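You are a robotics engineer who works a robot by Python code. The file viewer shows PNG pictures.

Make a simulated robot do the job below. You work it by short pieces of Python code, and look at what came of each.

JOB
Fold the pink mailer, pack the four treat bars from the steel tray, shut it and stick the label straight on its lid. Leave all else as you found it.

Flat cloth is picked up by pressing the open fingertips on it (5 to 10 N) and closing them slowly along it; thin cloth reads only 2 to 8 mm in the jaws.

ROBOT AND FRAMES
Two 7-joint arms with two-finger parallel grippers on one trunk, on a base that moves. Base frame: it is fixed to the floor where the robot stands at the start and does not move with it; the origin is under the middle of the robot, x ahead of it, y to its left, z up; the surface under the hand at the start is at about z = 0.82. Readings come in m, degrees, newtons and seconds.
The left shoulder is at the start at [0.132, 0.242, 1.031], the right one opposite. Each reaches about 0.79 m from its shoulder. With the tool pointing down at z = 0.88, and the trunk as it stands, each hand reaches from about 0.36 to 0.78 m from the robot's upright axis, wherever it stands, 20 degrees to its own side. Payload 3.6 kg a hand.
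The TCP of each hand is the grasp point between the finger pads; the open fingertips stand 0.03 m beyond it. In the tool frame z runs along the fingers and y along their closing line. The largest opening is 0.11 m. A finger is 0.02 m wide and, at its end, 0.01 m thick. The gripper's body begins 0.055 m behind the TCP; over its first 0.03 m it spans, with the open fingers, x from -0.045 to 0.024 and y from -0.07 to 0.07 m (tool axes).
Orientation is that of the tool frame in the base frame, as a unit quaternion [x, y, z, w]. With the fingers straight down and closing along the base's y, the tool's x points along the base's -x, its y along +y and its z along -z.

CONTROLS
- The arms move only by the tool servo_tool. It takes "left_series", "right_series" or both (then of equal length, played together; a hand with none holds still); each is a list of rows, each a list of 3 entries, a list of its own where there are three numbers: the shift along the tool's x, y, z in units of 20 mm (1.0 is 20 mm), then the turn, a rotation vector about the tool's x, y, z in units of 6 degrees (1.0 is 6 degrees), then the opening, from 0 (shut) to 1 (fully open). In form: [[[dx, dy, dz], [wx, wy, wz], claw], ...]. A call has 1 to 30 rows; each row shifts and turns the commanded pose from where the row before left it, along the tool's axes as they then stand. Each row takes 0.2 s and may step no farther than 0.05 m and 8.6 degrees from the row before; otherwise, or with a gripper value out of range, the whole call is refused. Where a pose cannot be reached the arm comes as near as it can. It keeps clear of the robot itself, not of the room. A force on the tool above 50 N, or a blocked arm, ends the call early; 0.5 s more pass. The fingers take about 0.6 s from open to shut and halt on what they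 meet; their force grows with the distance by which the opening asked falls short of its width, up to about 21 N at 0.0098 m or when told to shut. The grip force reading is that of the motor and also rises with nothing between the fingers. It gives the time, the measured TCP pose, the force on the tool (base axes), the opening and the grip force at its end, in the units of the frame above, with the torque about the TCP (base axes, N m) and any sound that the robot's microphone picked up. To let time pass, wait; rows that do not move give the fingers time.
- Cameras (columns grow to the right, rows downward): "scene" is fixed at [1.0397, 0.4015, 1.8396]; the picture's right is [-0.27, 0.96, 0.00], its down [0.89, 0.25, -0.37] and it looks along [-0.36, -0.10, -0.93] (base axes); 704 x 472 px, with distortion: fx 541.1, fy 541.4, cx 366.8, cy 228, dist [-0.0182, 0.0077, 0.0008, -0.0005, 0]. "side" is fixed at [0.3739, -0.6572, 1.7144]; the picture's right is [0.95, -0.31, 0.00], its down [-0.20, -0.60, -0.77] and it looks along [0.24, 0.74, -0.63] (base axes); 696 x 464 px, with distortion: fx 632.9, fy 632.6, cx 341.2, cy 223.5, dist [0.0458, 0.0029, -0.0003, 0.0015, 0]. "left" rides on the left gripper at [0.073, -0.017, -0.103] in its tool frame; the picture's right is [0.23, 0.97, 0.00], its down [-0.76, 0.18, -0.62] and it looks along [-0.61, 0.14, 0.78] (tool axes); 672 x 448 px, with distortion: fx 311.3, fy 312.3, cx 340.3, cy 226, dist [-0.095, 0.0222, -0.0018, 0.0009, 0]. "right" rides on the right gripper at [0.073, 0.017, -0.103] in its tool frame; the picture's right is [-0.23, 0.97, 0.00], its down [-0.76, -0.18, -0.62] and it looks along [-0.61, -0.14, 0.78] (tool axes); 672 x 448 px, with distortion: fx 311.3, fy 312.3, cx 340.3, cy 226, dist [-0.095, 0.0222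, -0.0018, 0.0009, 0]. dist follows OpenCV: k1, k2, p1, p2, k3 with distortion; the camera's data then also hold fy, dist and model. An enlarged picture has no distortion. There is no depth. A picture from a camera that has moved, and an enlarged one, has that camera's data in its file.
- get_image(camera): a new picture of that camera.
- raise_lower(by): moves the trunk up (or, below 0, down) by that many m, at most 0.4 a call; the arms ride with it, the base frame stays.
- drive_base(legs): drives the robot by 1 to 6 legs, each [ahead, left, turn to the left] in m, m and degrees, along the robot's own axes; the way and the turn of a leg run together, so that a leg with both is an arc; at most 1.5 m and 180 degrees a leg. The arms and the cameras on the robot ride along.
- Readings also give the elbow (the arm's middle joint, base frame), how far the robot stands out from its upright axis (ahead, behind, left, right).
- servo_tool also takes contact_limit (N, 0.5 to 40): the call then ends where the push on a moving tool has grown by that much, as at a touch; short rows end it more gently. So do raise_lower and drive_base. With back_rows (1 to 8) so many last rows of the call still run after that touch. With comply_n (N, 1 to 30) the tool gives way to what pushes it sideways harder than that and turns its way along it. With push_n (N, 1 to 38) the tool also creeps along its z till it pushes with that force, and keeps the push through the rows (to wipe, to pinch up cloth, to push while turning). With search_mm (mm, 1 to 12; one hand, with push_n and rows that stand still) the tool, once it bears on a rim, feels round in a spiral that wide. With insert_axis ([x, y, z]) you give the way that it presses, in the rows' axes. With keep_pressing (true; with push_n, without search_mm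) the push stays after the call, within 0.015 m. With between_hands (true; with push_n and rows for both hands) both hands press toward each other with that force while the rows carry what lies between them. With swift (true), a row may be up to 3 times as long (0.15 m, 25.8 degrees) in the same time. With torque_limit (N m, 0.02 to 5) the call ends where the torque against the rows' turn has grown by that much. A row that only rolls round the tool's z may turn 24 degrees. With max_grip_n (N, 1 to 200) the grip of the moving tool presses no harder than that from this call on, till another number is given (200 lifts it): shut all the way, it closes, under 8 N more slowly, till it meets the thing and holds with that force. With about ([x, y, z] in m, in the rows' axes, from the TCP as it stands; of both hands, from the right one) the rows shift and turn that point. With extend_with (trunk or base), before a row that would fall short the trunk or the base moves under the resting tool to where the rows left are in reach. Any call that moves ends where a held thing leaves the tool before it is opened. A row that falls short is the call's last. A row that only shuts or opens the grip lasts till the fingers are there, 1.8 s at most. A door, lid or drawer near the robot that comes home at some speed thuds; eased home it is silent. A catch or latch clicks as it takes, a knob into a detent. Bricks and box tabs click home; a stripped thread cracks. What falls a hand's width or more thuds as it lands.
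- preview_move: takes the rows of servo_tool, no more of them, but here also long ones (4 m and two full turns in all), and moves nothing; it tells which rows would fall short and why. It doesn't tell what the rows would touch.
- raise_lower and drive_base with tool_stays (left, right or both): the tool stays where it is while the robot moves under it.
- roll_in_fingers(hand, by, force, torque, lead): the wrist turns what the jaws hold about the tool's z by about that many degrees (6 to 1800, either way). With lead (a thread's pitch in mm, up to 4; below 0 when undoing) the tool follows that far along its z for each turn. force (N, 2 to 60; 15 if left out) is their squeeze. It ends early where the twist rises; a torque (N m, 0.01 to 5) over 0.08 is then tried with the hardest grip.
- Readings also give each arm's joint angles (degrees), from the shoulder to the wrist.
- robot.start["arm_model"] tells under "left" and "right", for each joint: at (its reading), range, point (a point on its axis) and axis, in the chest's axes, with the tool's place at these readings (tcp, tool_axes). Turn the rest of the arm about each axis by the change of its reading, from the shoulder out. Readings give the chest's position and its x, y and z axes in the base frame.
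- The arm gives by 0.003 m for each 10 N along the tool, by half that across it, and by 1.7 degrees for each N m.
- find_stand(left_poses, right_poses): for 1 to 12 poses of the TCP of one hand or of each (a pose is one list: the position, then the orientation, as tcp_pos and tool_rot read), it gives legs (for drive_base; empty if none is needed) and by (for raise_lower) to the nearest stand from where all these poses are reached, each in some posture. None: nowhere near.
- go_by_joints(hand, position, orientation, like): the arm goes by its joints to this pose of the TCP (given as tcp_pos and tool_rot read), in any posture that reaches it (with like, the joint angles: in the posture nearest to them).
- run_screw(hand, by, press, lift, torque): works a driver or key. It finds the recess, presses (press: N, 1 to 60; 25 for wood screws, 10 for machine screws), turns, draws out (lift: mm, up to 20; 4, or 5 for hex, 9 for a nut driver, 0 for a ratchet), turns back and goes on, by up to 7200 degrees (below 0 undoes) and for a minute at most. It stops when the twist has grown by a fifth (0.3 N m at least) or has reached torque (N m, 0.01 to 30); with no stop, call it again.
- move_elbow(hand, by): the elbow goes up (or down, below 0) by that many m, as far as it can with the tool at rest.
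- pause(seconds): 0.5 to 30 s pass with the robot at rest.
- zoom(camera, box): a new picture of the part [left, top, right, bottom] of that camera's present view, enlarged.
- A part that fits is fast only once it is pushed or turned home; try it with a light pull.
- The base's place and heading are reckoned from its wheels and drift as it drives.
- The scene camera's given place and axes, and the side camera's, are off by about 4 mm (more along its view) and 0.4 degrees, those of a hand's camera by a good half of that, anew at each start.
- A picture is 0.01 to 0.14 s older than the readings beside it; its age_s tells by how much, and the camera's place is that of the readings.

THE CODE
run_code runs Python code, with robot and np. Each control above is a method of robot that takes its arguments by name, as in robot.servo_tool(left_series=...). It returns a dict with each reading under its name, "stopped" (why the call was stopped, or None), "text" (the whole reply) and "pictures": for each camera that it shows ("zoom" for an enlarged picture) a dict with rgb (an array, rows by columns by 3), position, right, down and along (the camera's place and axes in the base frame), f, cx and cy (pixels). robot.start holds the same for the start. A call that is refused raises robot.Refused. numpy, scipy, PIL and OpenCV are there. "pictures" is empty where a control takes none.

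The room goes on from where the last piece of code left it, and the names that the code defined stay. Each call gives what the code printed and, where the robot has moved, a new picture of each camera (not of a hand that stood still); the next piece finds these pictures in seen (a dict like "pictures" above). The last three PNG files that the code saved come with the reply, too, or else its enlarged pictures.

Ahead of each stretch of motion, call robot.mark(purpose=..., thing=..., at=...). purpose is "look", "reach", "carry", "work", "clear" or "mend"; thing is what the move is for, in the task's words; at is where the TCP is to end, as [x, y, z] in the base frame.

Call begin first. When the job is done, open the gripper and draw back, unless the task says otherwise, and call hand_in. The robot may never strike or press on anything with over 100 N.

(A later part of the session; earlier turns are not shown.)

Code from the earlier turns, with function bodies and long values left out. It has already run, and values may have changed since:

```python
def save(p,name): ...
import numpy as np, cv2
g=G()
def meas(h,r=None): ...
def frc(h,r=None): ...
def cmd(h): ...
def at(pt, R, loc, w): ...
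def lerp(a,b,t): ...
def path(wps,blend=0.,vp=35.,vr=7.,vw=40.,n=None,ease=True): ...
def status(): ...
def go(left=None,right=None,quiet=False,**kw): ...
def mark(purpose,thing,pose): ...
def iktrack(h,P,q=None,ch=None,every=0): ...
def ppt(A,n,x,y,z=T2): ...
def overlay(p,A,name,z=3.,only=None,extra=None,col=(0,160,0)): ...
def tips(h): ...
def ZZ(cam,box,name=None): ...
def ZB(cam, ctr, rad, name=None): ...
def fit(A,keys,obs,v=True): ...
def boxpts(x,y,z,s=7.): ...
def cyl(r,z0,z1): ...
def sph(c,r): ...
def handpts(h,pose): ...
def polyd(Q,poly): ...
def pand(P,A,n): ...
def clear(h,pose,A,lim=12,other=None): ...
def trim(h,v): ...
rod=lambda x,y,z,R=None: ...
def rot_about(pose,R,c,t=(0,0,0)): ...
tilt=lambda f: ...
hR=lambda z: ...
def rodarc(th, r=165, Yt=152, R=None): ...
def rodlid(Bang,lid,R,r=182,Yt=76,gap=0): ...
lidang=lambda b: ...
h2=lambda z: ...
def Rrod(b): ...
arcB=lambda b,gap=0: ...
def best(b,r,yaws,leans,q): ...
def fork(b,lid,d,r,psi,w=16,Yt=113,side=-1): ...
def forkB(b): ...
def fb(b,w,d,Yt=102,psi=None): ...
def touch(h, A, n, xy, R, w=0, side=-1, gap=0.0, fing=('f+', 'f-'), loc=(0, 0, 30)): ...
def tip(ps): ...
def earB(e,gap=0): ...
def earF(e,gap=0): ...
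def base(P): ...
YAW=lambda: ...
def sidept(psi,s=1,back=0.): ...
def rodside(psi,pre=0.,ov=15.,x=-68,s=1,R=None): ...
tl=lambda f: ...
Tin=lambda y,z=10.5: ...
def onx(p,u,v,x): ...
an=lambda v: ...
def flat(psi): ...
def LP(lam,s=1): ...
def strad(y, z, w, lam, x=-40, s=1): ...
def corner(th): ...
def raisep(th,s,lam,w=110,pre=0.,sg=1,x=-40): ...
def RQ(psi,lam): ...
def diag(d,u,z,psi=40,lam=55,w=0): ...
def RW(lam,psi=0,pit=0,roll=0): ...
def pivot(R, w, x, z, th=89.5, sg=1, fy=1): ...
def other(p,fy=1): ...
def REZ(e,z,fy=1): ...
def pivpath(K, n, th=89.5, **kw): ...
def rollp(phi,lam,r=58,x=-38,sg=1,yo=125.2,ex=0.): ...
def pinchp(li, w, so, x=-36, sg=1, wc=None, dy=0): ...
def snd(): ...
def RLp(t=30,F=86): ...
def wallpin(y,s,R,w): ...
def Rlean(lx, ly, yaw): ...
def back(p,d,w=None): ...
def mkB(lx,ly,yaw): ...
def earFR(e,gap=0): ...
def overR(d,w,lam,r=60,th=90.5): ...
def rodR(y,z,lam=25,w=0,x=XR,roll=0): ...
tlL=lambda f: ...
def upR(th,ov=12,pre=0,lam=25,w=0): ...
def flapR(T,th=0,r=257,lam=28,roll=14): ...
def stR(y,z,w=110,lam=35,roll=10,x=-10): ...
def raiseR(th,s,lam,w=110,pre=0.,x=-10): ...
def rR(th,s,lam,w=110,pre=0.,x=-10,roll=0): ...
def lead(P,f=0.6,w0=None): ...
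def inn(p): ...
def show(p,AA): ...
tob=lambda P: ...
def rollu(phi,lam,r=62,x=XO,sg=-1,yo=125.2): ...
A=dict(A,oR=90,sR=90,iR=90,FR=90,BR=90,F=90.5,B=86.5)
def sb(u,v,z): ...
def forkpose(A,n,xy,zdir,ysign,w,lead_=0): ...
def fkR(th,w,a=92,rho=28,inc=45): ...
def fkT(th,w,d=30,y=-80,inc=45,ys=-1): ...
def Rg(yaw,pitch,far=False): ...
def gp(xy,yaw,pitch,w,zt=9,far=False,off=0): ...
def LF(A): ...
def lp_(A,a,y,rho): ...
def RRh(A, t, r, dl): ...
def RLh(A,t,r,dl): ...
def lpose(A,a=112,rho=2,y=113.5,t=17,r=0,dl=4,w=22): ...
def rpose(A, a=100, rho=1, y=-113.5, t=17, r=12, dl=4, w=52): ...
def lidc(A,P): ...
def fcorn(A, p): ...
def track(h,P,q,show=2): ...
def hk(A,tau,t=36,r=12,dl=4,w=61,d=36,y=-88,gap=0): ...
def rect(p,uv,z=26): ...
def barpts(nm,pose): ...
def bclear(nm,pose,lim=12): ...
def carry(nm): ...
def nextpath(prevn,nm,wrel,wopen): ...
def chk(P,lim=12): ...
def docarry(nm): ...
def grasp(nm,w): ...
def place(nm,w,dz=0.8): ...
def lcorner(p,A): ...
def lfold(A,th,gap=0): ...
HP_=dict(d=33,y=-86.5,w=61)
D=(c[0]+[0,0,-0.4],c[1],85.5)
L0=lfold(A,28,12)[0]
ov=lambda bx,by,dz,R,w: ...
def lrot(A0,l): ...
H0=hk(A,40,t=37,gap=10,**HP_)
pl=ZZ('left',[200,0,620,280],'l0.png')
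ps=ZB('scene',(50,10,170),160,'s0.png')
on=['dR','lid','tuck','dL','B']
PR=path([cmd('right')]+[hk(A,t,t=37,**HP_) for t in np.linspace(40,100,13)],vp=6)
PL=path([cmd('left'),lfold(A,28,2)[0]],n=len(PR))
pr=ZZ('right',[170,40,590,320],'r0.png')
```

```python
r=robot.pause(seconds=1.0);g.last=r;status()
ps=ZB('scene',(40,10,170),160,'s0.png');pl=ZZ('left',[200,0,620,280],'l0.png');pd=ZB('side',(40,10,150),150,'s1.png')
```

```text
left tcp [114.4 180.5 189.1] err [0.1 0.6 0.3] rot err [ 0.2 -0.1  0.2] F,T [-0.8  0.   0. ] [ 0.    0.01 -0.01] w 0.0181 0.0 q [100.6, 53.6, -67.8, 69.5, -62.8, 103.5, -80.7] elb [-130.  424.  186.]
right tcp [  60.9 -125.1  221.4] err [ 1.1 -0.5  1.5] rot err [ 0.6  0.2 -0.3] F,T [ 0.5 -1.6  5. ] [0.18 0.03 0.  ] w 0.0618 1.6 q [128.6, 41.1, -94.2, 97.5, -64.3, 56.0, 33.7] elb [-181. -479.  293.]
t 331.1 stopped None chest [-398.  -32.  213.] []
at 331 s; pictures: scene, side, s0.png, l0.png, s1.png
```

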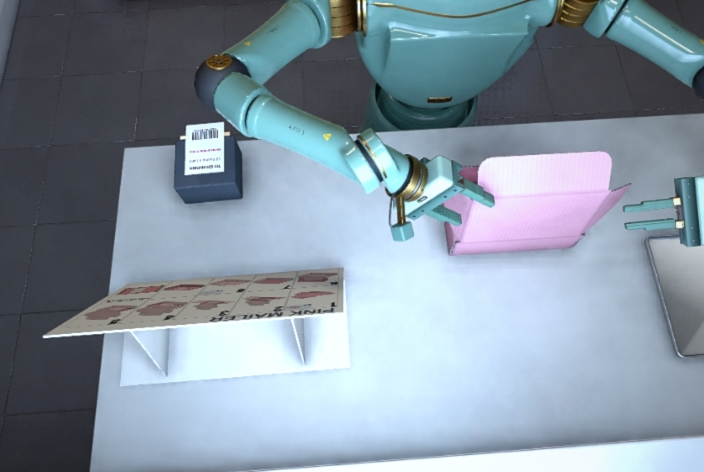

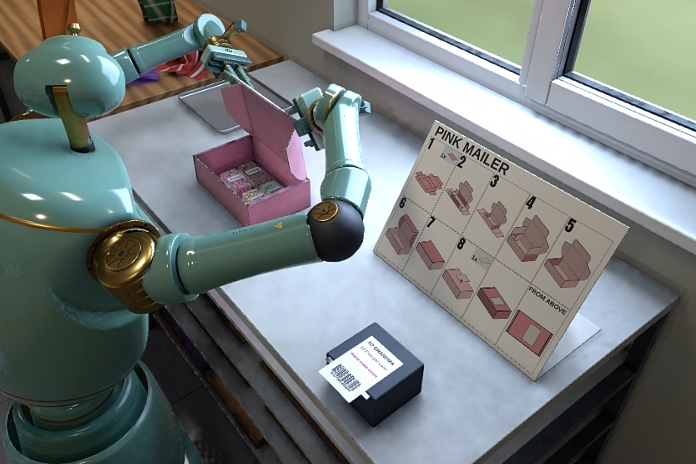

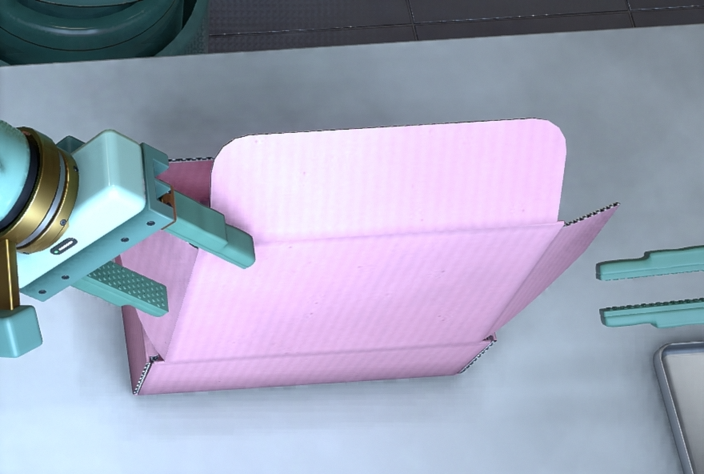

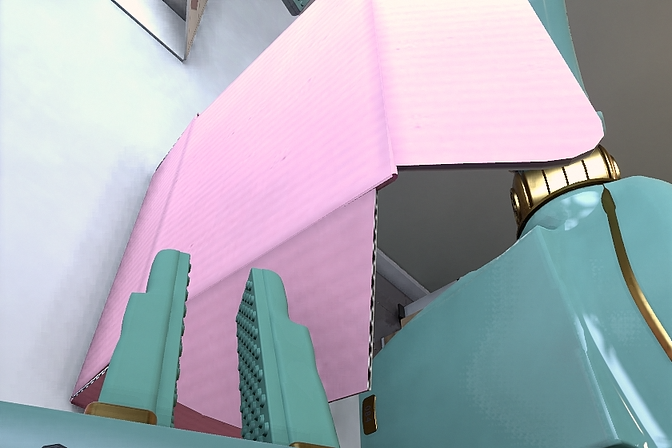

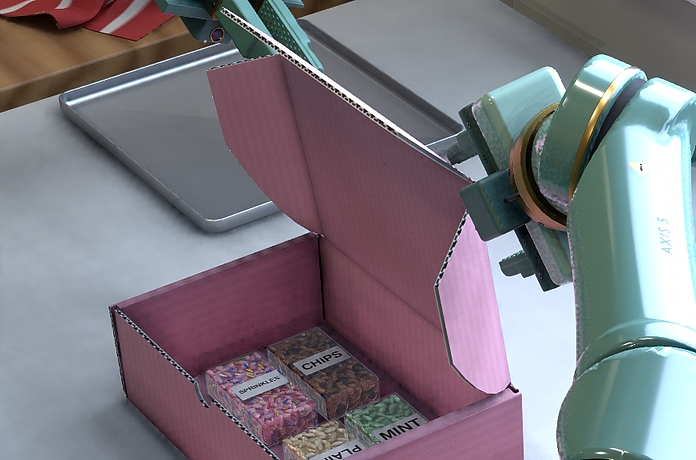

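```python
obs=[(ps,564,221,'lid',(307,112,0)),(ps,618,205,'dL',(277.5,176,1.5)),(ps,240,134,'tuck',(372.5,-90,0)),(ps,540,118,'tuck',(372.5,90,0)),(ps,166,361,'lid',(153.3,-112,0)),
(pl,397,176,'lid',(307,112,1.5)),(pl,370,391,'dL',(277.5,176,1.5)),(pl,600,147,'tuck',(361,104,1.5)),(pr,223,287,'lid',(307,-112,1.5)),(pr,517,112,'lid',(153.3,-112,0)),(pd,207,70,'dL',(277.5,176,1.5)),(pd,436,287,'dR',(277.5,-176,1.5))]
A1=fit(dict(A,lid=10,tuck=55),['B','lid','tuck','dL','dR'],obs)
print(fcorn(A1,(meas('right')[0],meas('right')[1],61.8)).tolist())
print(clear('right',(meas('right')[0],meas('right')[1],61.8),A1,10))
overlay(pr,A1,'o1.png',z=1.5,only=on,extra=tips('right'));overlay(pl,A1,'o2.png',z=1.5,only=on,extra=tips('left'));overlay(pd,A1,'o3.png',z=1.5,only=on+['F','sL','sR'])
```

```text
{'B': 91.4, 'lid': 6.2, 'tuck': 32.0, 'dL': 26.1, 'dR': 60.1} res mm [-2.   1.8  0.2  0.1  1.5  4.8  2.6  4.  -1.5  1.4  1.9  3.8  0.9  1.3 -6.6  1.9  2.2  3.6 -1.2  3.3  1.8  1.4 -0.5  2.9]
[[154.5, -88.2, -23.1], [154.1, -86.7, -3.2], [102.8, -127.4, -21.2], [102.5, -125.8, -1.2]]
{'f-:lid': 1.7, 'f-:tuck': 1.7}
at 331 s; pictures: o1.png, o2.png, o3.png
```

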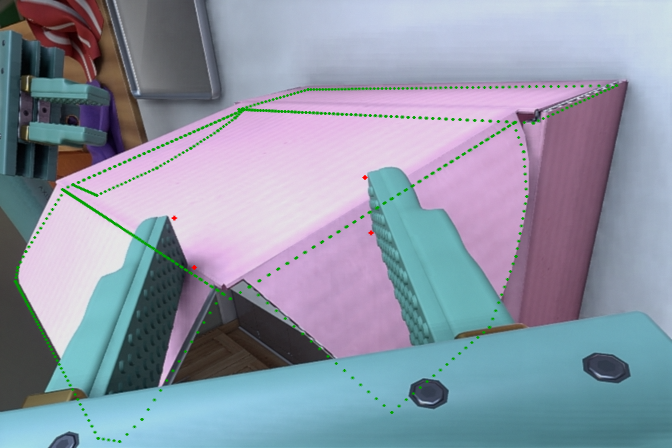

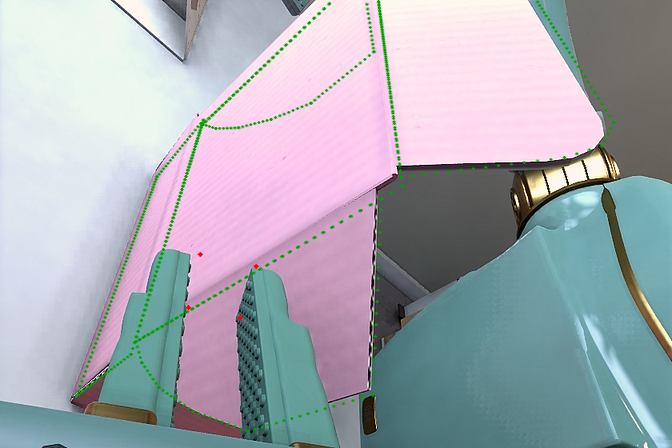

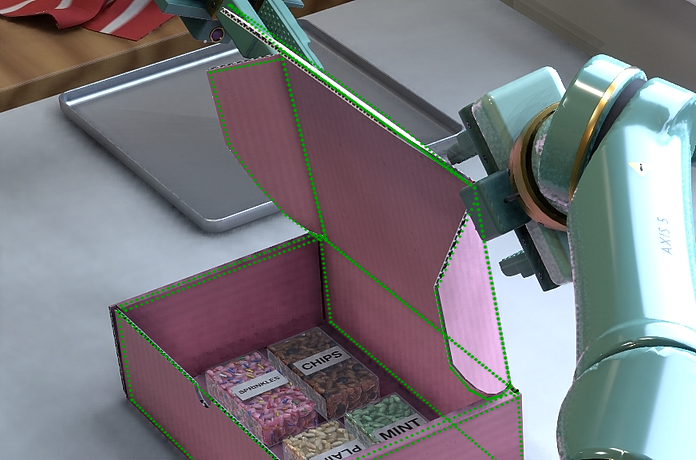

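```python
A['tuck']=38;A['dL']=27;A['dR']=60.5
def rfold(A,th,gap=0,a=92,rc=23,t=24,r=-1,dl=4,w=102):
    R=RRh(A,t,r,dl);s=-1 if (LF(A)[1][:,0]@R[:,1])>0 else 1
    return at(ppt(dict(A,dR=th),'dR',153.3+a,-112-rc,-gap),R,(-10,s*(w/2+1.5),30),w)
def ledge(A,th,gap=0,a=114,t=20,r=0,dl=4,w=44):
    R=RLh(A,t,r,dl);s=1 if (LF(A)[1][:,2]@R[:,1])>0 else -1
    lag=np.interp(th,[27,45,65,94],[0,0.5,3,5.5])
    c=ppt(dict(A,dL=th),'dL',153.3+a,176,0)+LF(A)[1]@[0,gap,-lag]
    if th>90: c=c+LF(A)[1]@[0,lag*np.tan(np.radians(th-90)),0]
    return at(c,R,(10,s*(w/2+6),30),w)
for th,gap in((60.5,3),(63,0),(80,0),(94,0)):
    p=rfold(A,th,gap);print(th,fcorn(A,p).tolist(),clear('right',p,dict(A,dR=th),10))
for th,gap in((27,6),(27,0),(45,0),(65,0),(80,0),(94,0)):
    p=ledge(A,th,gap);print(th,lidc(A,[p[0]+p[1]@[10,sy*28,30] for sy in(1,-1)]).tolist(),clear('left',p,dict(A,dL=th),10))
R1=rfold(A,60.5,3);L1=ledge(A,27,6)
cl=cmd('left');mid=lerp(cl,L1,0.5);mid=(mid[0]+YAW()@[8,14,0],mid[1],30)
PL=path([cl,(cl[0]+YAW()@[8,14,0],cl[1],20),mid,L1],blend=8,n=8)
cr=cmd('right');PR=path([cr,R1],n=8)
for p,q_ in zip(PL,PR): print(tip(p),clear('left',p,A,10),clear('left',p,A1,10),'|',fcorn(A,q_)[[1,3]].tolist())
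iktrack('left',PL);iktrack('right',PR)
```

```text
60.5 [[187.6, -86.2, -6.8], [187.9, -84.8, 13.2], [91.7, -128.6, -2.1], [92.0, -127.2, 17.8]] {'f+:dR': 3.0, 'f-:tuck': 9.2}
63 [[187.6, -82.7, -4.8], [187.9, -81.3, 15.2], [91.7, -125.2, -0.1], [92.0, -123.8, 19.8]] {'f+:dR': 0.0, 'f-:tuck': 7.6}
80 [[187.6, -76.4, -2.2], [187.9, -75.0, 17.7], [91.7, -118.9, 2.4], [92.0, -117.5, 22.4]] {'f+:lid': 5.8, 'f+:dR': 0.0, 'f-:tuck': 5.6}
94 [[187.6, -70.8, -1.5], [187.9, -69.4, 18.4], [91.7, -113.3, 3.1], [92.0, -111.9, 23.0]] {'f+:lid': 1.9, 'f+:dR': -0.0, 'f-:tuck': 5.1}
27 [[114.0, 175.7, 27.7], [114.0, 179.6, -28.1]] {'f+:dL': 5.1}
27 [[114.0, 169.7, 27.7], [114.0, 173.6, -28.1]] {'f+:dL': -0.2}
45 [[114.0, 158.3, 43.7], [114.0, 162.2, -12.2]] {'f+:dL': -0.1}
65 [[114.0, 140.4, 54.4], [114.0, 144.3, -1.5]] {'f+:dL': -0.0}
80 [[114.0, 124.6, 58.5], [114.0, 128.5, 2.6]] {'f+:dL': -0.3}
94 [[114.0, 109.4, 58.4], [114.0, 113.3, 2.6]] {'f+:dL': -0.0, 'f-:lid': 0.0, 'f-:dL': -0.0}
[115. 160. 179.] {'f+:dL': 5.6} {} | [[152.5, -85.9, 31.5], [98.9, -126.1, 24.0]]
[119. 170. 179.] {} {} | [[158.2, -85.0, 29.0], [97.7, -126.7, 22.6]]
[119. 175. 179.] {} {} | [[164.0, -84.4, 26.3], [96.6, -127.2, 21.3]]
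[118. 179. 179.] {} {} | [[169.9, -84.1, 23.4], [95.4, -127.5, 20.2]]
[116. 182. 179.] {'f+:dL': 8.2} {} | [[175.8, -84.0, 20.2], [94.2, -127.6, 19.2]]
[114. 183. 179.] {'f+:dL': 4.8} {} | [[181.9, -84.3, 16.8], [93.1, -127.5, 18.4]]
[112. 183. 179.] {'f+:dL': 4.9} {} | [[186.1, -84.6, 14.3], [92.3, -127.3, 18.0]]
[111. 183. 179.] {'f+:dL': 5.1} {} | [[187.9, -84.8, 13.2], [92.0, -127.2, 17.8]]
left ik worst 0.0 min margin 56.8 q [ 98.  60. -64.  74. -63.  98. -98.] elbow [-156.  446.  187.]
right ik worst 0.0 min margin 42.2 q [118.  41. -87.  90. -51.  59.  26.] elbow [-169. -479.  252.]
at 331 s; pictures: none, as the robot has not moved
```

```python
mark('mend','dust flaps of the mailer lid',L1);go(left=PL,right=PR)
pr=ZZ('right',[150,40,600,340],'r0.png');pl=ZZ('left',[200,0,620,280],'l0.png');ps=ZB('scene',(50,10,170),160,'s0.png')
overlay(pr,A,'o1.png',z=1.5,only=on,extra=tips('right'))
overlay(pl,A,'o2.png',z=1.5,only=on,extra=tips('left'))
overlay(ps,A,'o3.png',z=1.5,only=on,extra=np.vstack([tips('left'),tips('right')]))
```

```text
left tcp [111.1 211.3 189. ] err [-0.8 -0.3 -0.5] rot err [ 0.1 -0.   0.5] F,T [ 0.1 -1.  -0.4] [-0.    0.02  0.02] w 0.0446 0.1 q [97.4, 60.2, -63.1, 75.4, -63.5, 97.2, -96.5] elb [-158.  446.  184.]
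right tcp [  78.3 -129.4  228.9] err [1.3 0.4 2.1] rot err [-0.2 -0.  -0.3] F,T [ 0.1 -0.4  0.1] [-0.02  0.01  0.01] w 0.1018 0.0 q [118.7, 40.7, -86.5, 89.3, -51.7, 59.2, 27.0] elb [-173. -479.  253.]
t 333.4 stopped None chest [-398.  -31.  213.] ["left joints allow a turn about the tool's z of: [70.0, -280.0]", "right joints allow a turn about the tool's z of: [190.0, -200.0]"]
at 333 s; pictures: scene, right, left, side, o1.png, o2.png, o3.png
```

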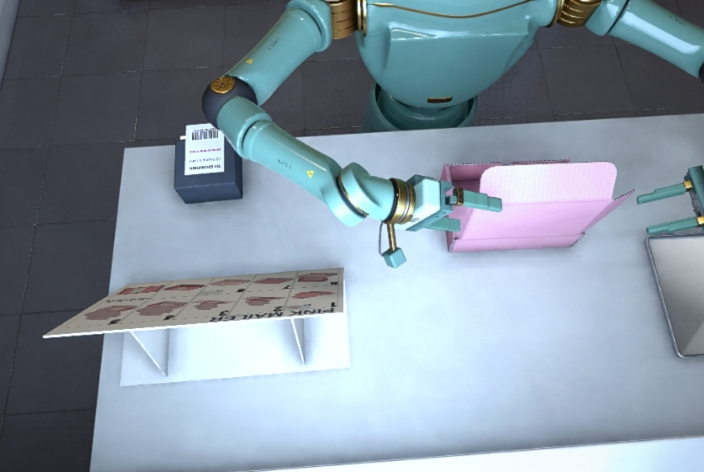

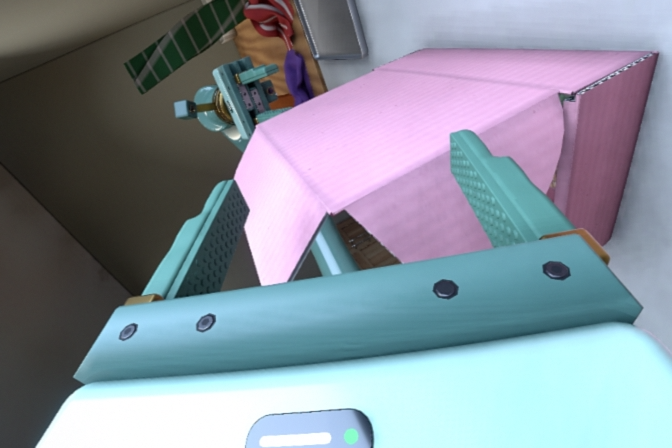

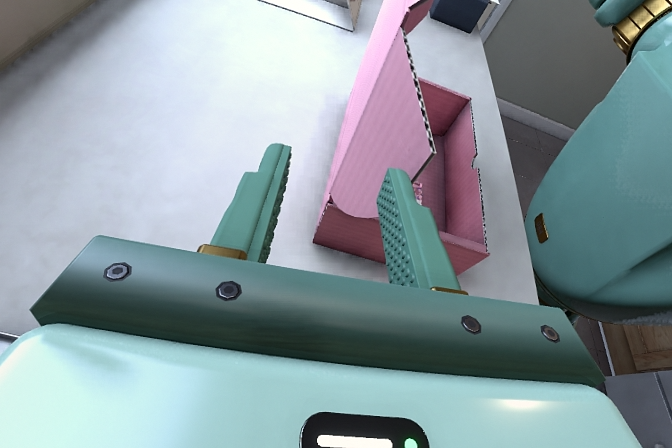

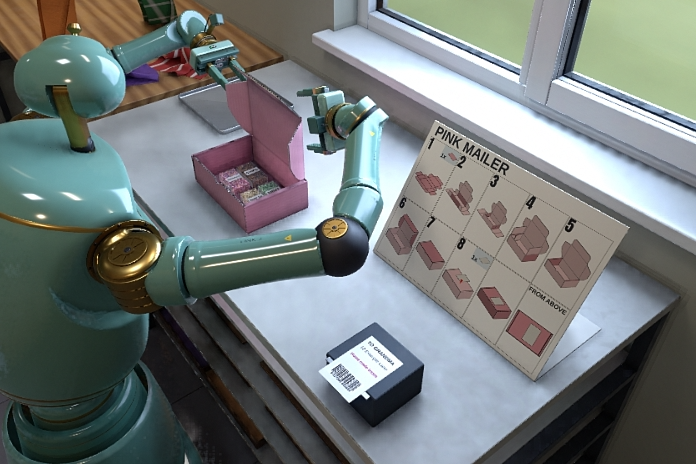

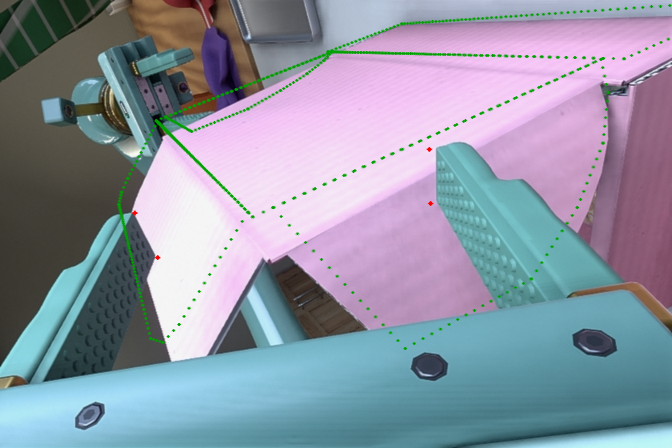

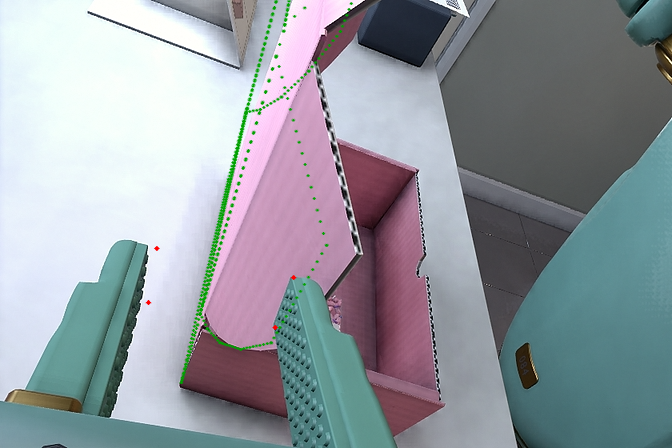

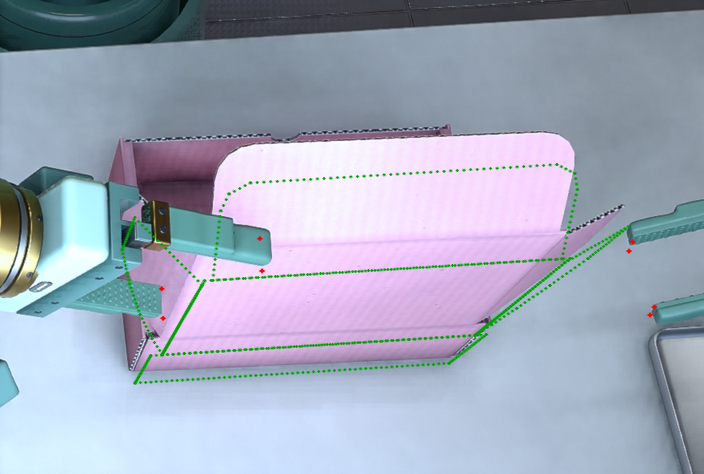

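```python
pd=ZB('side',(30,0,130),170,'s1.png');save(ps,'s0.png');save(pl,'l0.png')
```

```text
at 333 s; pictures: s1.png, s0.png, l0.png
```

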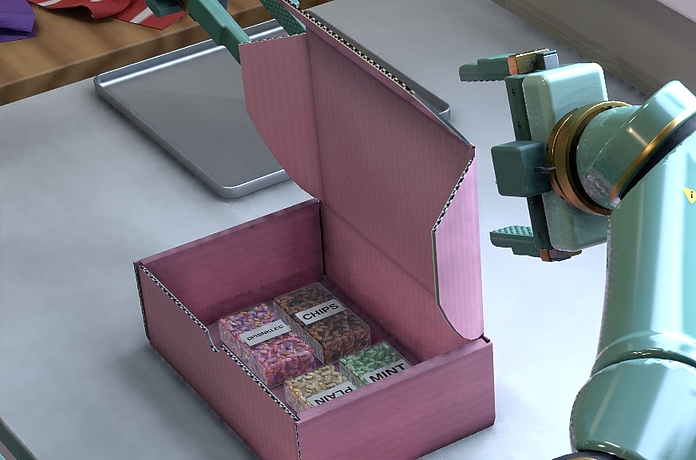

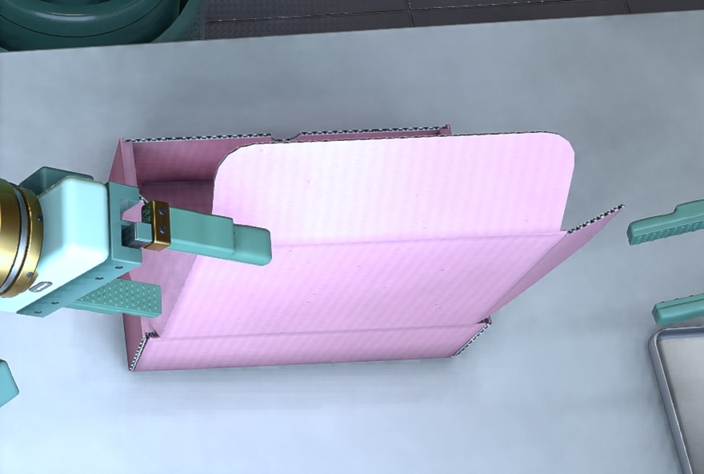

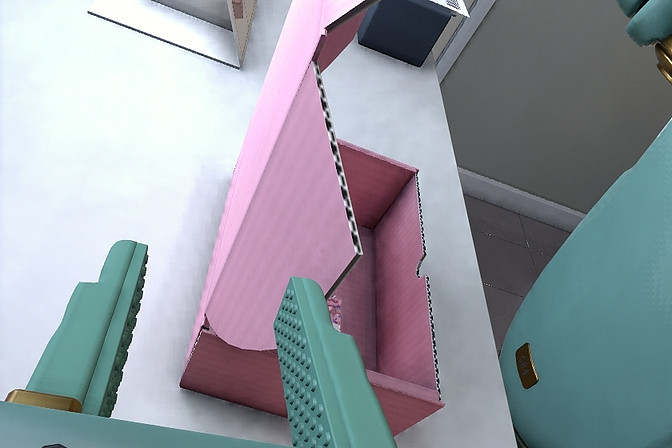

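```python
pr=ZZ('right',[240,30,672,318],'r0.png')
```

```text
at 333 s; pictures: r0.png
```

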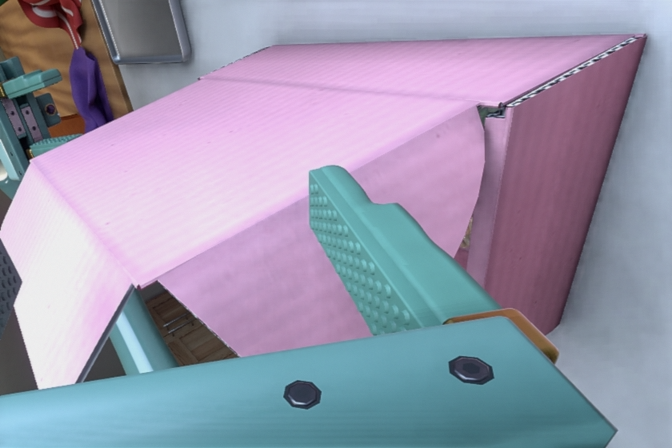

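```python
obs=[(ps,565,231,'lid',(307,112,0)),(ps,623,207,'dL',(277.5,176,1.5)),(ps,131,371,'base',(81.5,-125.5,0)),(ps,455,357,'base',(81.5,125.5,0)),(ps,160,339,'lid',(153.3,-112,0)),(ps,121,138,'oR',(-80.5,-198.5,0)),(ps,450,123,'oL',(-80.5,198.5,0)),
(ps,243,146,'tuck',(372.5,-90,0)),(ps,548,132,'tuck',(372.5,90,0)),
(pl,324,32,'lid',(307,112,1.5)),(pl,359,252,'dL',(277.5,176,1.5)),(pl,181,385,'base',(80.5,125.5,0)),(pl,444,404,'oL',(-80.5,198.5,0)),(pl,418,169,'oR',(-80.5,-198.5,0)),
(pr,136,286,'lid',(307,-112,1.5)),(pr,478,102,'lid',(153.3,-112,0)),(pr,645,36,'base',(80.5,-125.5,0)),(pr,272,45,'base',(81.5,122,0)),(pr,32,161,'lid',(307,112,0)),
(pd,240,44,'dL',(277.5,176,1.5)),(pd,434,230,'dR',(277.5,-176,1.5)),(pd,494,423,'base',(80.5,-125.5,0)),(pd,134,262,'oL',(-80.5,198.5,0)),(pd,473,148,'lid',(307,-112,1.5))]
A1=fit(dict(A,lid=2,B=89),['x','y','yaw','B','lid','tuck','dL','dR'],obs)
overlay(pr,A1,'o1.png',z=1.5,only=on+['sR'],extra=tips('right'));overlay(pl,A1,'o2.png',z=1.5,only=on+['sL','F'],extra=tips('left'));overlay(pd,A1,'o3.png',z=1.5,only=on+['F','sL','sR'])
```

```text
{'x': -0.4, 'y': 14.1, 'yaw': -6.3, 'B': 89.9, 'lid': 0.0, 'tuck': 44.7, 'dL': 27.5, 'dR': 61.5} res mm [ 0.5  4.   0.2  0.7 -2.8  4.2  0.6  3.4  0.6  1.6 -1.7  1.1  0.3  1.6  0.5  0.5 -1.4  1.1  1.5  6.5  1.5  3.5  0.7  4.7  4.2  3.4  4.9  1.4  1.1
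  0.5 -1.7  1.6  2.5 -0.3  1.3  0.3 -0.9 -0.3  1.5  1.2 -0.4  1.6  2.8  2.4  0.4 -0.7  2.6  0.9]
at 333 s; pictures: o1.png, o2.png, o3.png
```

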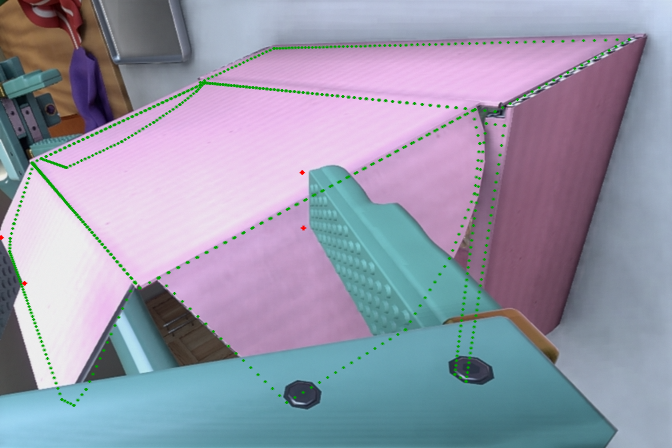

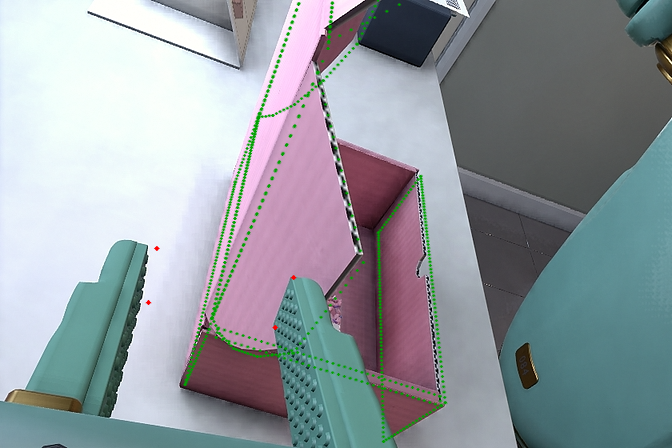

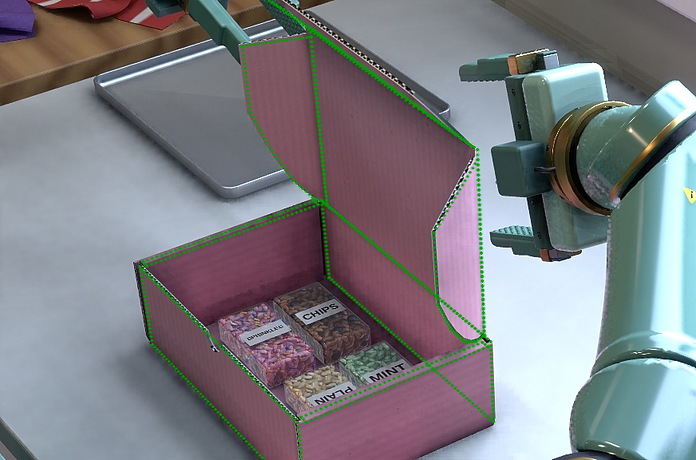

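```python
A.update(x=-0.2,y=13.3,yaw=-6.3,B=90,lid=0.0,tuck=42,dL=27.5,dR=61.5)
trim('right',(1.3,0.4,2.1));trim('left',(-0.8,-0.3,-0.5))
PR=path([cmd('right'),rfold(A,63.5)],n=3)
PL=path([cmd('left'),ledge(A,27.5,4)],n=3)+path([ledge(A,27.5,4)]+[ledge(A,t) for t in np.linspace(27.5,55,8)],vp=5)
print(len(PL))
mark('work','dust flaps of the mailer lid',PL[-1]);go(left=PL,right=PR,contact_limit=10)
pr=ZZ('right',[240,30,672,318],'r0.png');pl=ZZ('left',[200,0,620,280],'l0.png');ps=ZB('scene',(50,10,170),160,'s0.png')
A2=dict(A,dL=55,dR=63.5)
overlay(pr,A2,'o1.png',z=1.5,only=on,extra=tips('right'))
overlay(pl,A2,'o2.png',z=1.5,only=on,extra=tips('left'))
overlay(ps,A2,'o3.png',z=1.5,only=on,extra=np.vstack([tips('left'),tips('right')]))
```

```text
12
left tcp [ 77.2 189.8 189.1] err [ 1.7  0.3 -0.6] rot err [-0.1  0.2  0.3] F,T [ 0.3  1.  -0.8] [ 0.    0.03 -0.06] w 0.0446 0.4 q [93.1, 64.9, -60.4, 88.1, -59.6, 88.1, -92.2] elb [-181.  462.  182.]
right tcp [  56.9 -124.4  227.5] err [ 1.2 -0.3  0.7] rot err [-0.1  0.4  0.2] F,T [ 0.  -0.2  0.6] [-0.04 -0.04  0.01] w 0.1018 0.0 q [119.6, 43.9, -88.0, 97.3, -52.0, 52.2, 30.6] elb [-184. -492.  256.]
t 336.5 stopped None chest [-398.  -32.  214.] ["left joints allow a turn about the tool's z of: [80.0, -270.0]", "right joints allow a turn about the tool's z of: [190.0, -210.0]"]
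at 336 s; pictures: scene, right, left, side, o1.png, o2.png, o3.png
```

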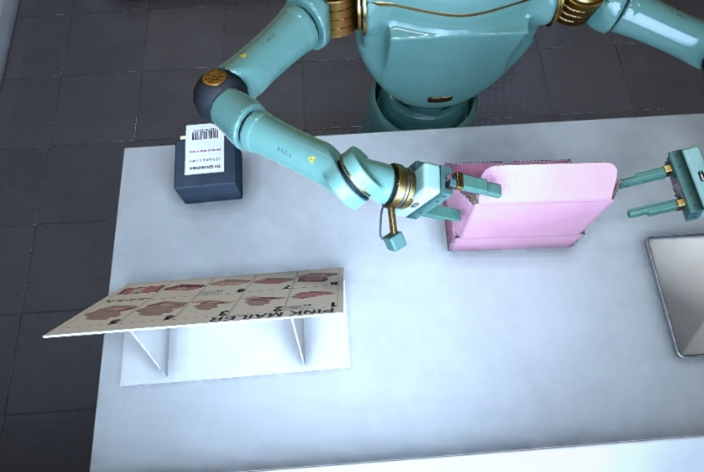

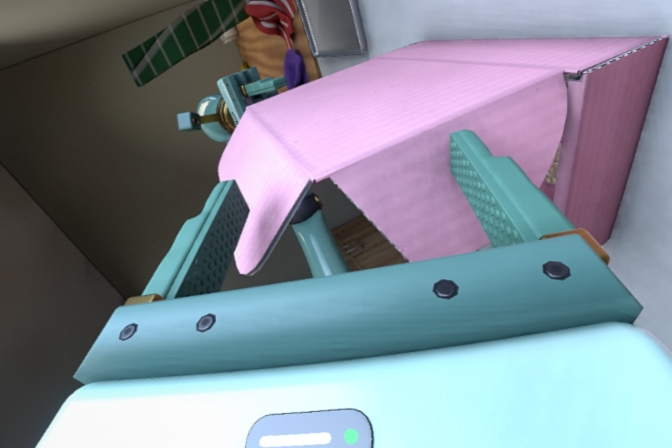

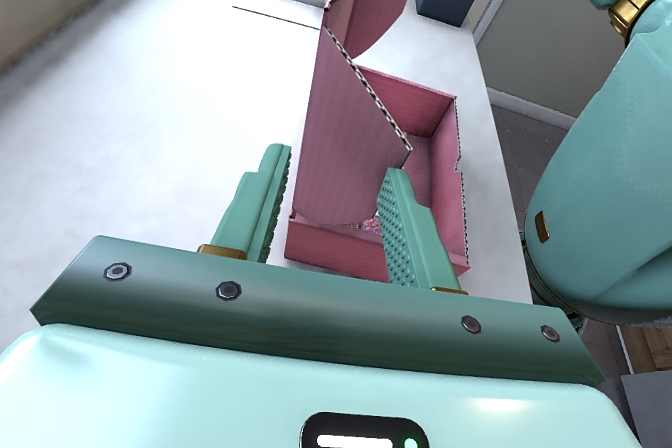

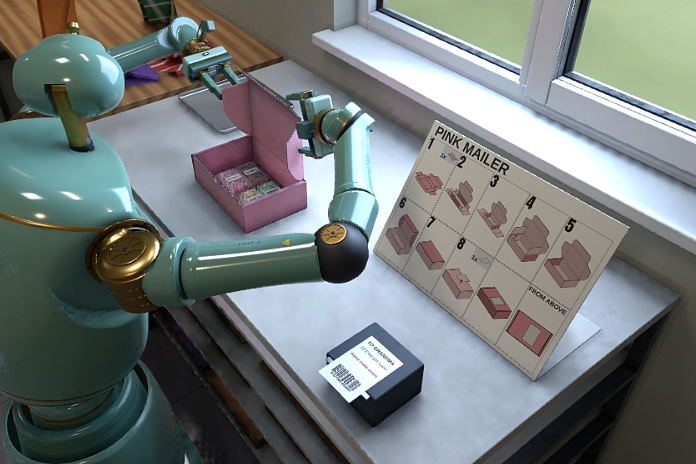

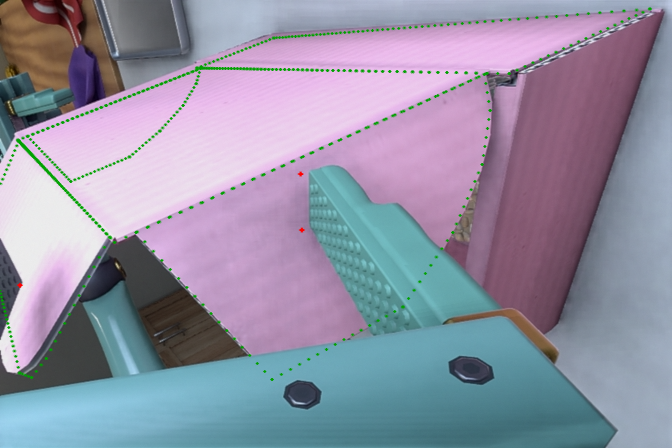

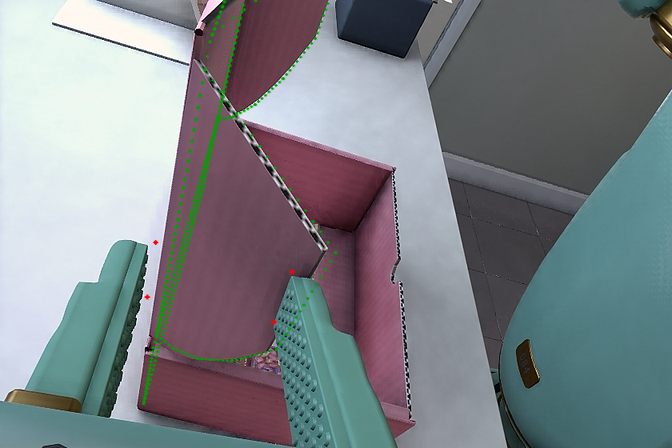

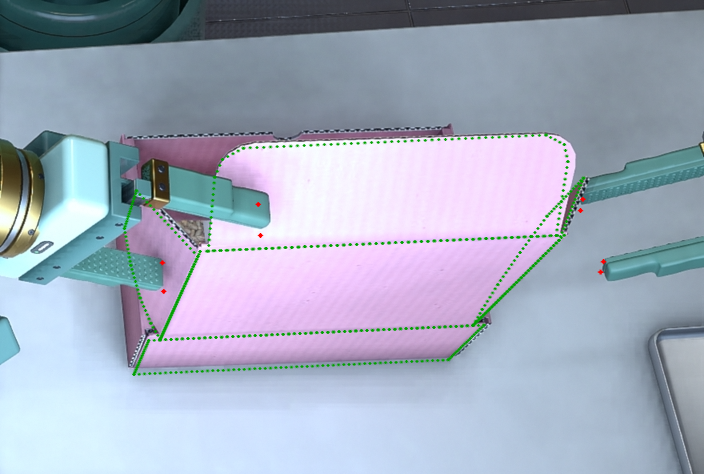

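```python
trim('right',(1.0,-0.3,0.7));trim('left',(1.3,0.3,-0.6))
PL=path([cmd('left')]+[ledge(A,t) for t in np.linspace(58,94,10)],n=9)
PR=[cmd('right')]*3+path([cmd('right')]+[rfold(A,t) for t in np.linspace(65,94,6)],n=7)
PL=PL+[PL[-1]]
def sq(p,s,d): return (p[0]+YAW()@[0,-s*d,0]+[0,0,-0.15*d],p[1],p[2])
PL+=[sq(PL[-1],1,1),sq(PL[-1],1,2)]+[sq(PL[-1],1,2)]*2;PR+=[sq(PR[-1],-1,1),sq(PR[-1],-1,2)]+[sq(PR[-1],-1,2)]*2
go(left=PL,right=PR,contact_limit=16)
def look(A2):
    global pr,pl,ps
    pr=ZZ('right',[200,20,672,335],'r0.png');pl=ZZ('left',[170,0,620,300],'l0.png');ps=ZB('scene',(20,10,130),160,'s0.png')
    o=on+['F','sL','sR']
    overlay(pr,A2,'o1.png',z=1.5,only=o,extra=tips('right'));overlay(pl,A2,'o2.png',z=1.5,only=o,extra=tips('left'));overlay(ps,A2,'o3.png',z=1.5,only=o,extra=np.vstack([tips('left'),tips('right')]))
look(dict(A,dL=94,dR=94))
```

```text
left tcp [ 62.  149.8 190.6] err [-0.3  1.6  1.2] rot err [-0.  -0.3  0.5] F,T [-0.1  4.1 -0.3] [-0.04 -0.04  0.04] w 0.0446 0.2 q [92.0, 63.9, -59.4, 95.8, -59.0, 79.3, -84.2] elb [-181.  458.  178.]
right tcp [  54.  -112.   224.5] err [-0.1 -1.9 -2. ] rot err [-0.3  0.2  0. ] F,T [ 0.6 -3.8  1.9] [-0.22  0.01  0.  ] w 0.1019 0.0 q [119.9, 42.6, -88.5, 98.1, -52.7, 50.2, 32.9] elb [-177. -485.  258.]
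t 339.6 stopped None chest [-399.  -32.  214.] ["left joints allow a turn about the tool's z of: [90.0, -270.0]", "right joints allow a turn about the tool's z of: [190.0, -210.0]"]
at 340 s; pictures: scene, right, left, side, o1.png, o2.png, o3.png
```

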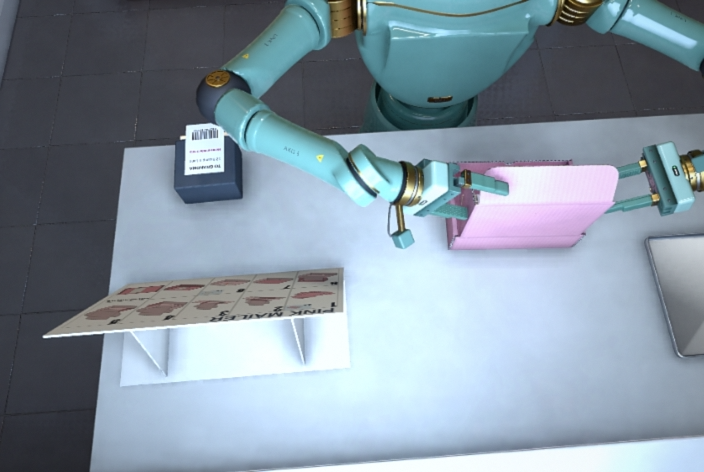

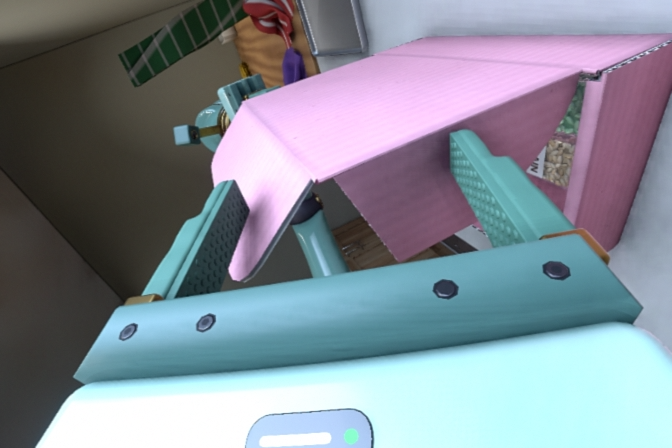

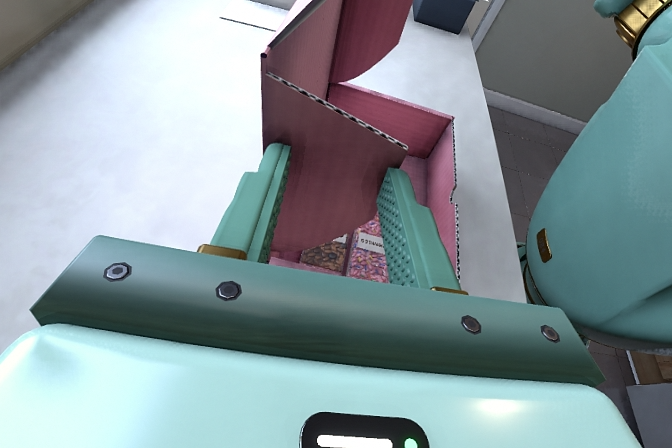

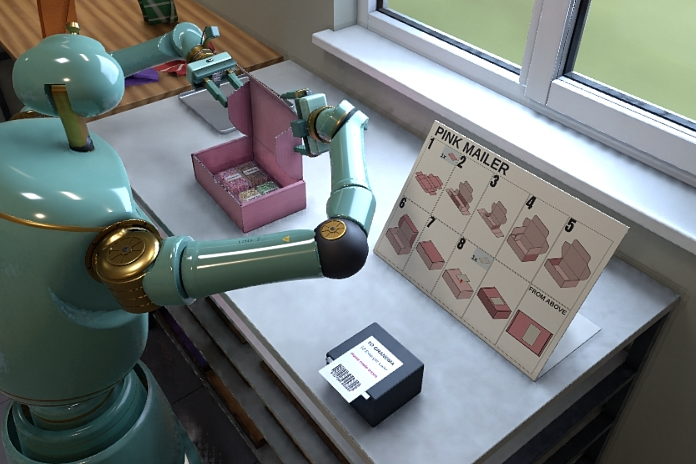

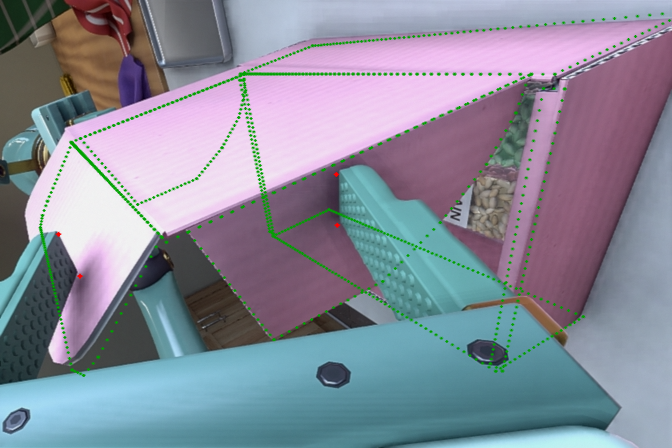

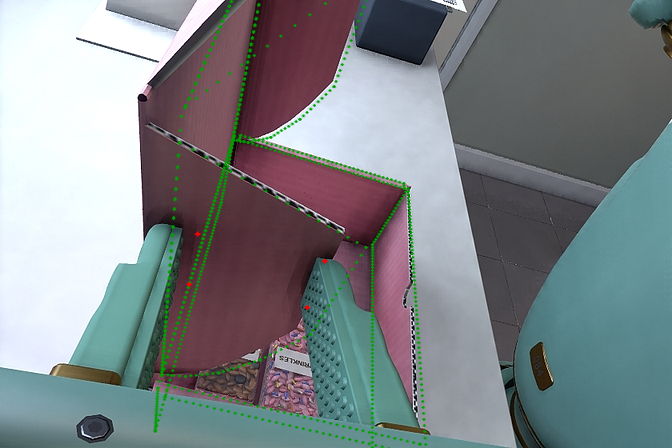

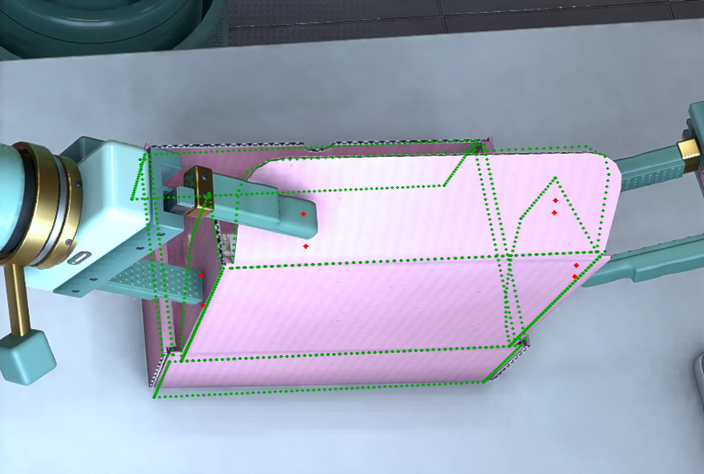

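```python
pd=ZB('side',(30,0,130),170,'s1.png')
obs=[(ps,609,256,'lid',(307,112,0)),(ps,150,387,'base',(81.5,-125.5,0)),(ps,489,381,'base',(81.5,125.5,0)),(ps,184,355,'lid',(153.3,-112,0)),(ps,146,144,'oR',(-80.5,-198.5,0)),(ps,492,138,'oL',(-80.5,198.5,0)),(ps,268,160,'tuck',(372.5,-90,0)),(ps,597,153,'tuck',(372.5,90,0)),(ps,224,268,'lid',(307,-112,0)),
(pl,144,98,'lid',(307,112,1.5)),(pl,344,230,'dL',(277.5,176,1.5)),(pl,410,185,'oR',(-80.5,-198.5,0)),
(pr,165,235,'lid',(307,-112,1.5)),(pr,525,78,'lid',(153.3,-112,0)),(pr,312,41,'base',(81.5,122,0)),(pr,71,128,'lid',(307,112,0)),(pr,276,338,'dR',(277.5,-176,1.5))]
A1=fit(dict(A,dL=94,dR=94),['x','y','yaw','B','lid','tuck','dL','dR'],obs)
overlay(pd,A1,'o3.png',z=1.5,only=on+['F','sL','sR','oR'])
mr=(meas('right')[0],meas('right')[1],102);ml=(meas('left')[0],meas('left')[1],44.6)
print(fcorn(A1,mr).tolist());print(lidc(A1,[ml[0]+ml[1]@[10,sy*28.3,30] for sy in(1,-1)]).tolist())
```

```text
{'x': -1.9, 'y': 16.8, 'yaw': -7.7, 'B': 88.7, 'lid': -0.1, 'tuck': 44.3, 'dL': 100.8, 'dR': 90.8} res mm [ 0.1  4.5 -2.2  4.4  2.4  3.3 -1.1  2.4 -1.6  0.5  0.2 -0.4  2.8  1.  -3.2  1.3  0.8  1.9  3.4  3.9  2.2 -0.4  5.6  2.6 -0.2  1.2  0.9  0.2 -1.1
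  0.8 -4.2  2.7 -1.9  1.9]
[[185.1, -71.7, 0.6], [185.0, -70.8, 20.6], [89.3, -114.8, 2.2], [89.2, -113.9, 22.1]]
[[113.3, 106.0, 63.9], [115.0, 111.8, 7.6]]
at 340 s; pictures: s1.png, o3.png
```

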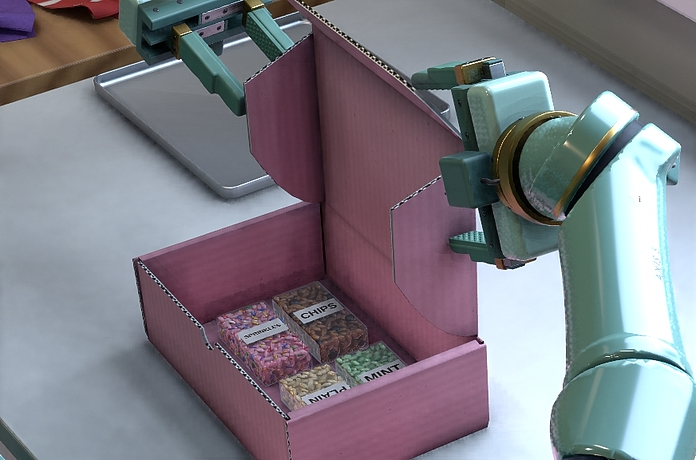

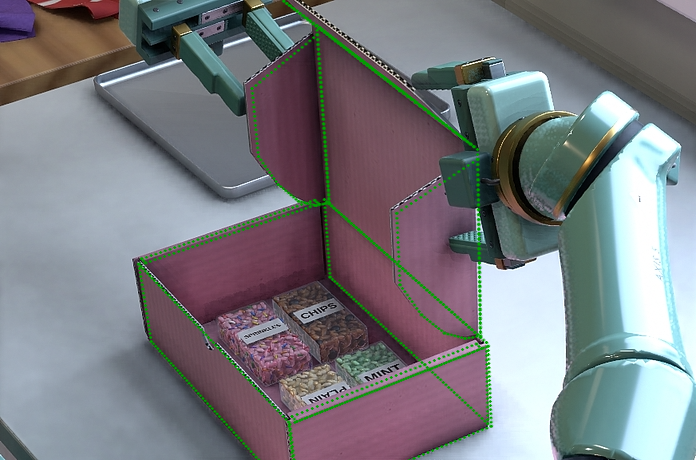

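```python
A.update(x=-2.0,y=16.8,yaw=-7.6,B=88.8,lid=0.0,tuck=43,dL=96,dR=92)
def nudge(dl_,dr_,n=2,lim=None):
    a=cmd('left');b=cmd('right')
    PL=path([a,(a[0]+YAW()@np.array(dl_,float),a[1],a[2])],n=n,ease=False);PR=path([b,(b[0]+YAW()@np.array(dr_,float),b[1],b[2])],n=n,ease=False)
    go(left=PL+[PL[-1]]*3,right=PR+[PR[-1]]*3)
    for h in('left','right'): print(h,'force in lid axes (u,y,n)',(frc(h)[0]@LF(A)[1]).round(1))
nudge((0,-3.8,-1.5),(0,3.8,-1.0))
```

```text
left tcp [ 63.  148.4 190.9] err [1.2 4.  3. ] rot err [-0.2 -0.6  0.9] F,T [ 0.7 11.4  3. ] [-0.16 -0.1   0.34] w 0.0443 0.1 q [91.6, 64.1, -59.2, 96.5, -58.8, 78.0, -83.5] elb [-180.  461.  174.]
right tcp [  54.3 -111.8  224.3] err [-0.3 -5.5 -1.2] rot err [-1.   0.3 -0.2] F,T [-1.7 -9.5  3.8] [-0.53  0.07 -0.08] w 0.102 0.5 q [120.7, 42.3, -89.2, 98.1, -53.3, 50.0, 34.0] elb [-178. -484.  260.]
t 340.7 stopped None chest [-400.  -31.  213.] ["left joints allow a turn about the tool's z of: [90.0, -270.0]", "right joints allow a turn about the tool's z of: [200.0, -210.0]"]
left force in lid axes (u,y,n) [ 3.  11.4  0.9]
right force in lid axes (u,y,n) [ 3.8 -9.6  0.5]
at 341 s; pictures: scene, side
```

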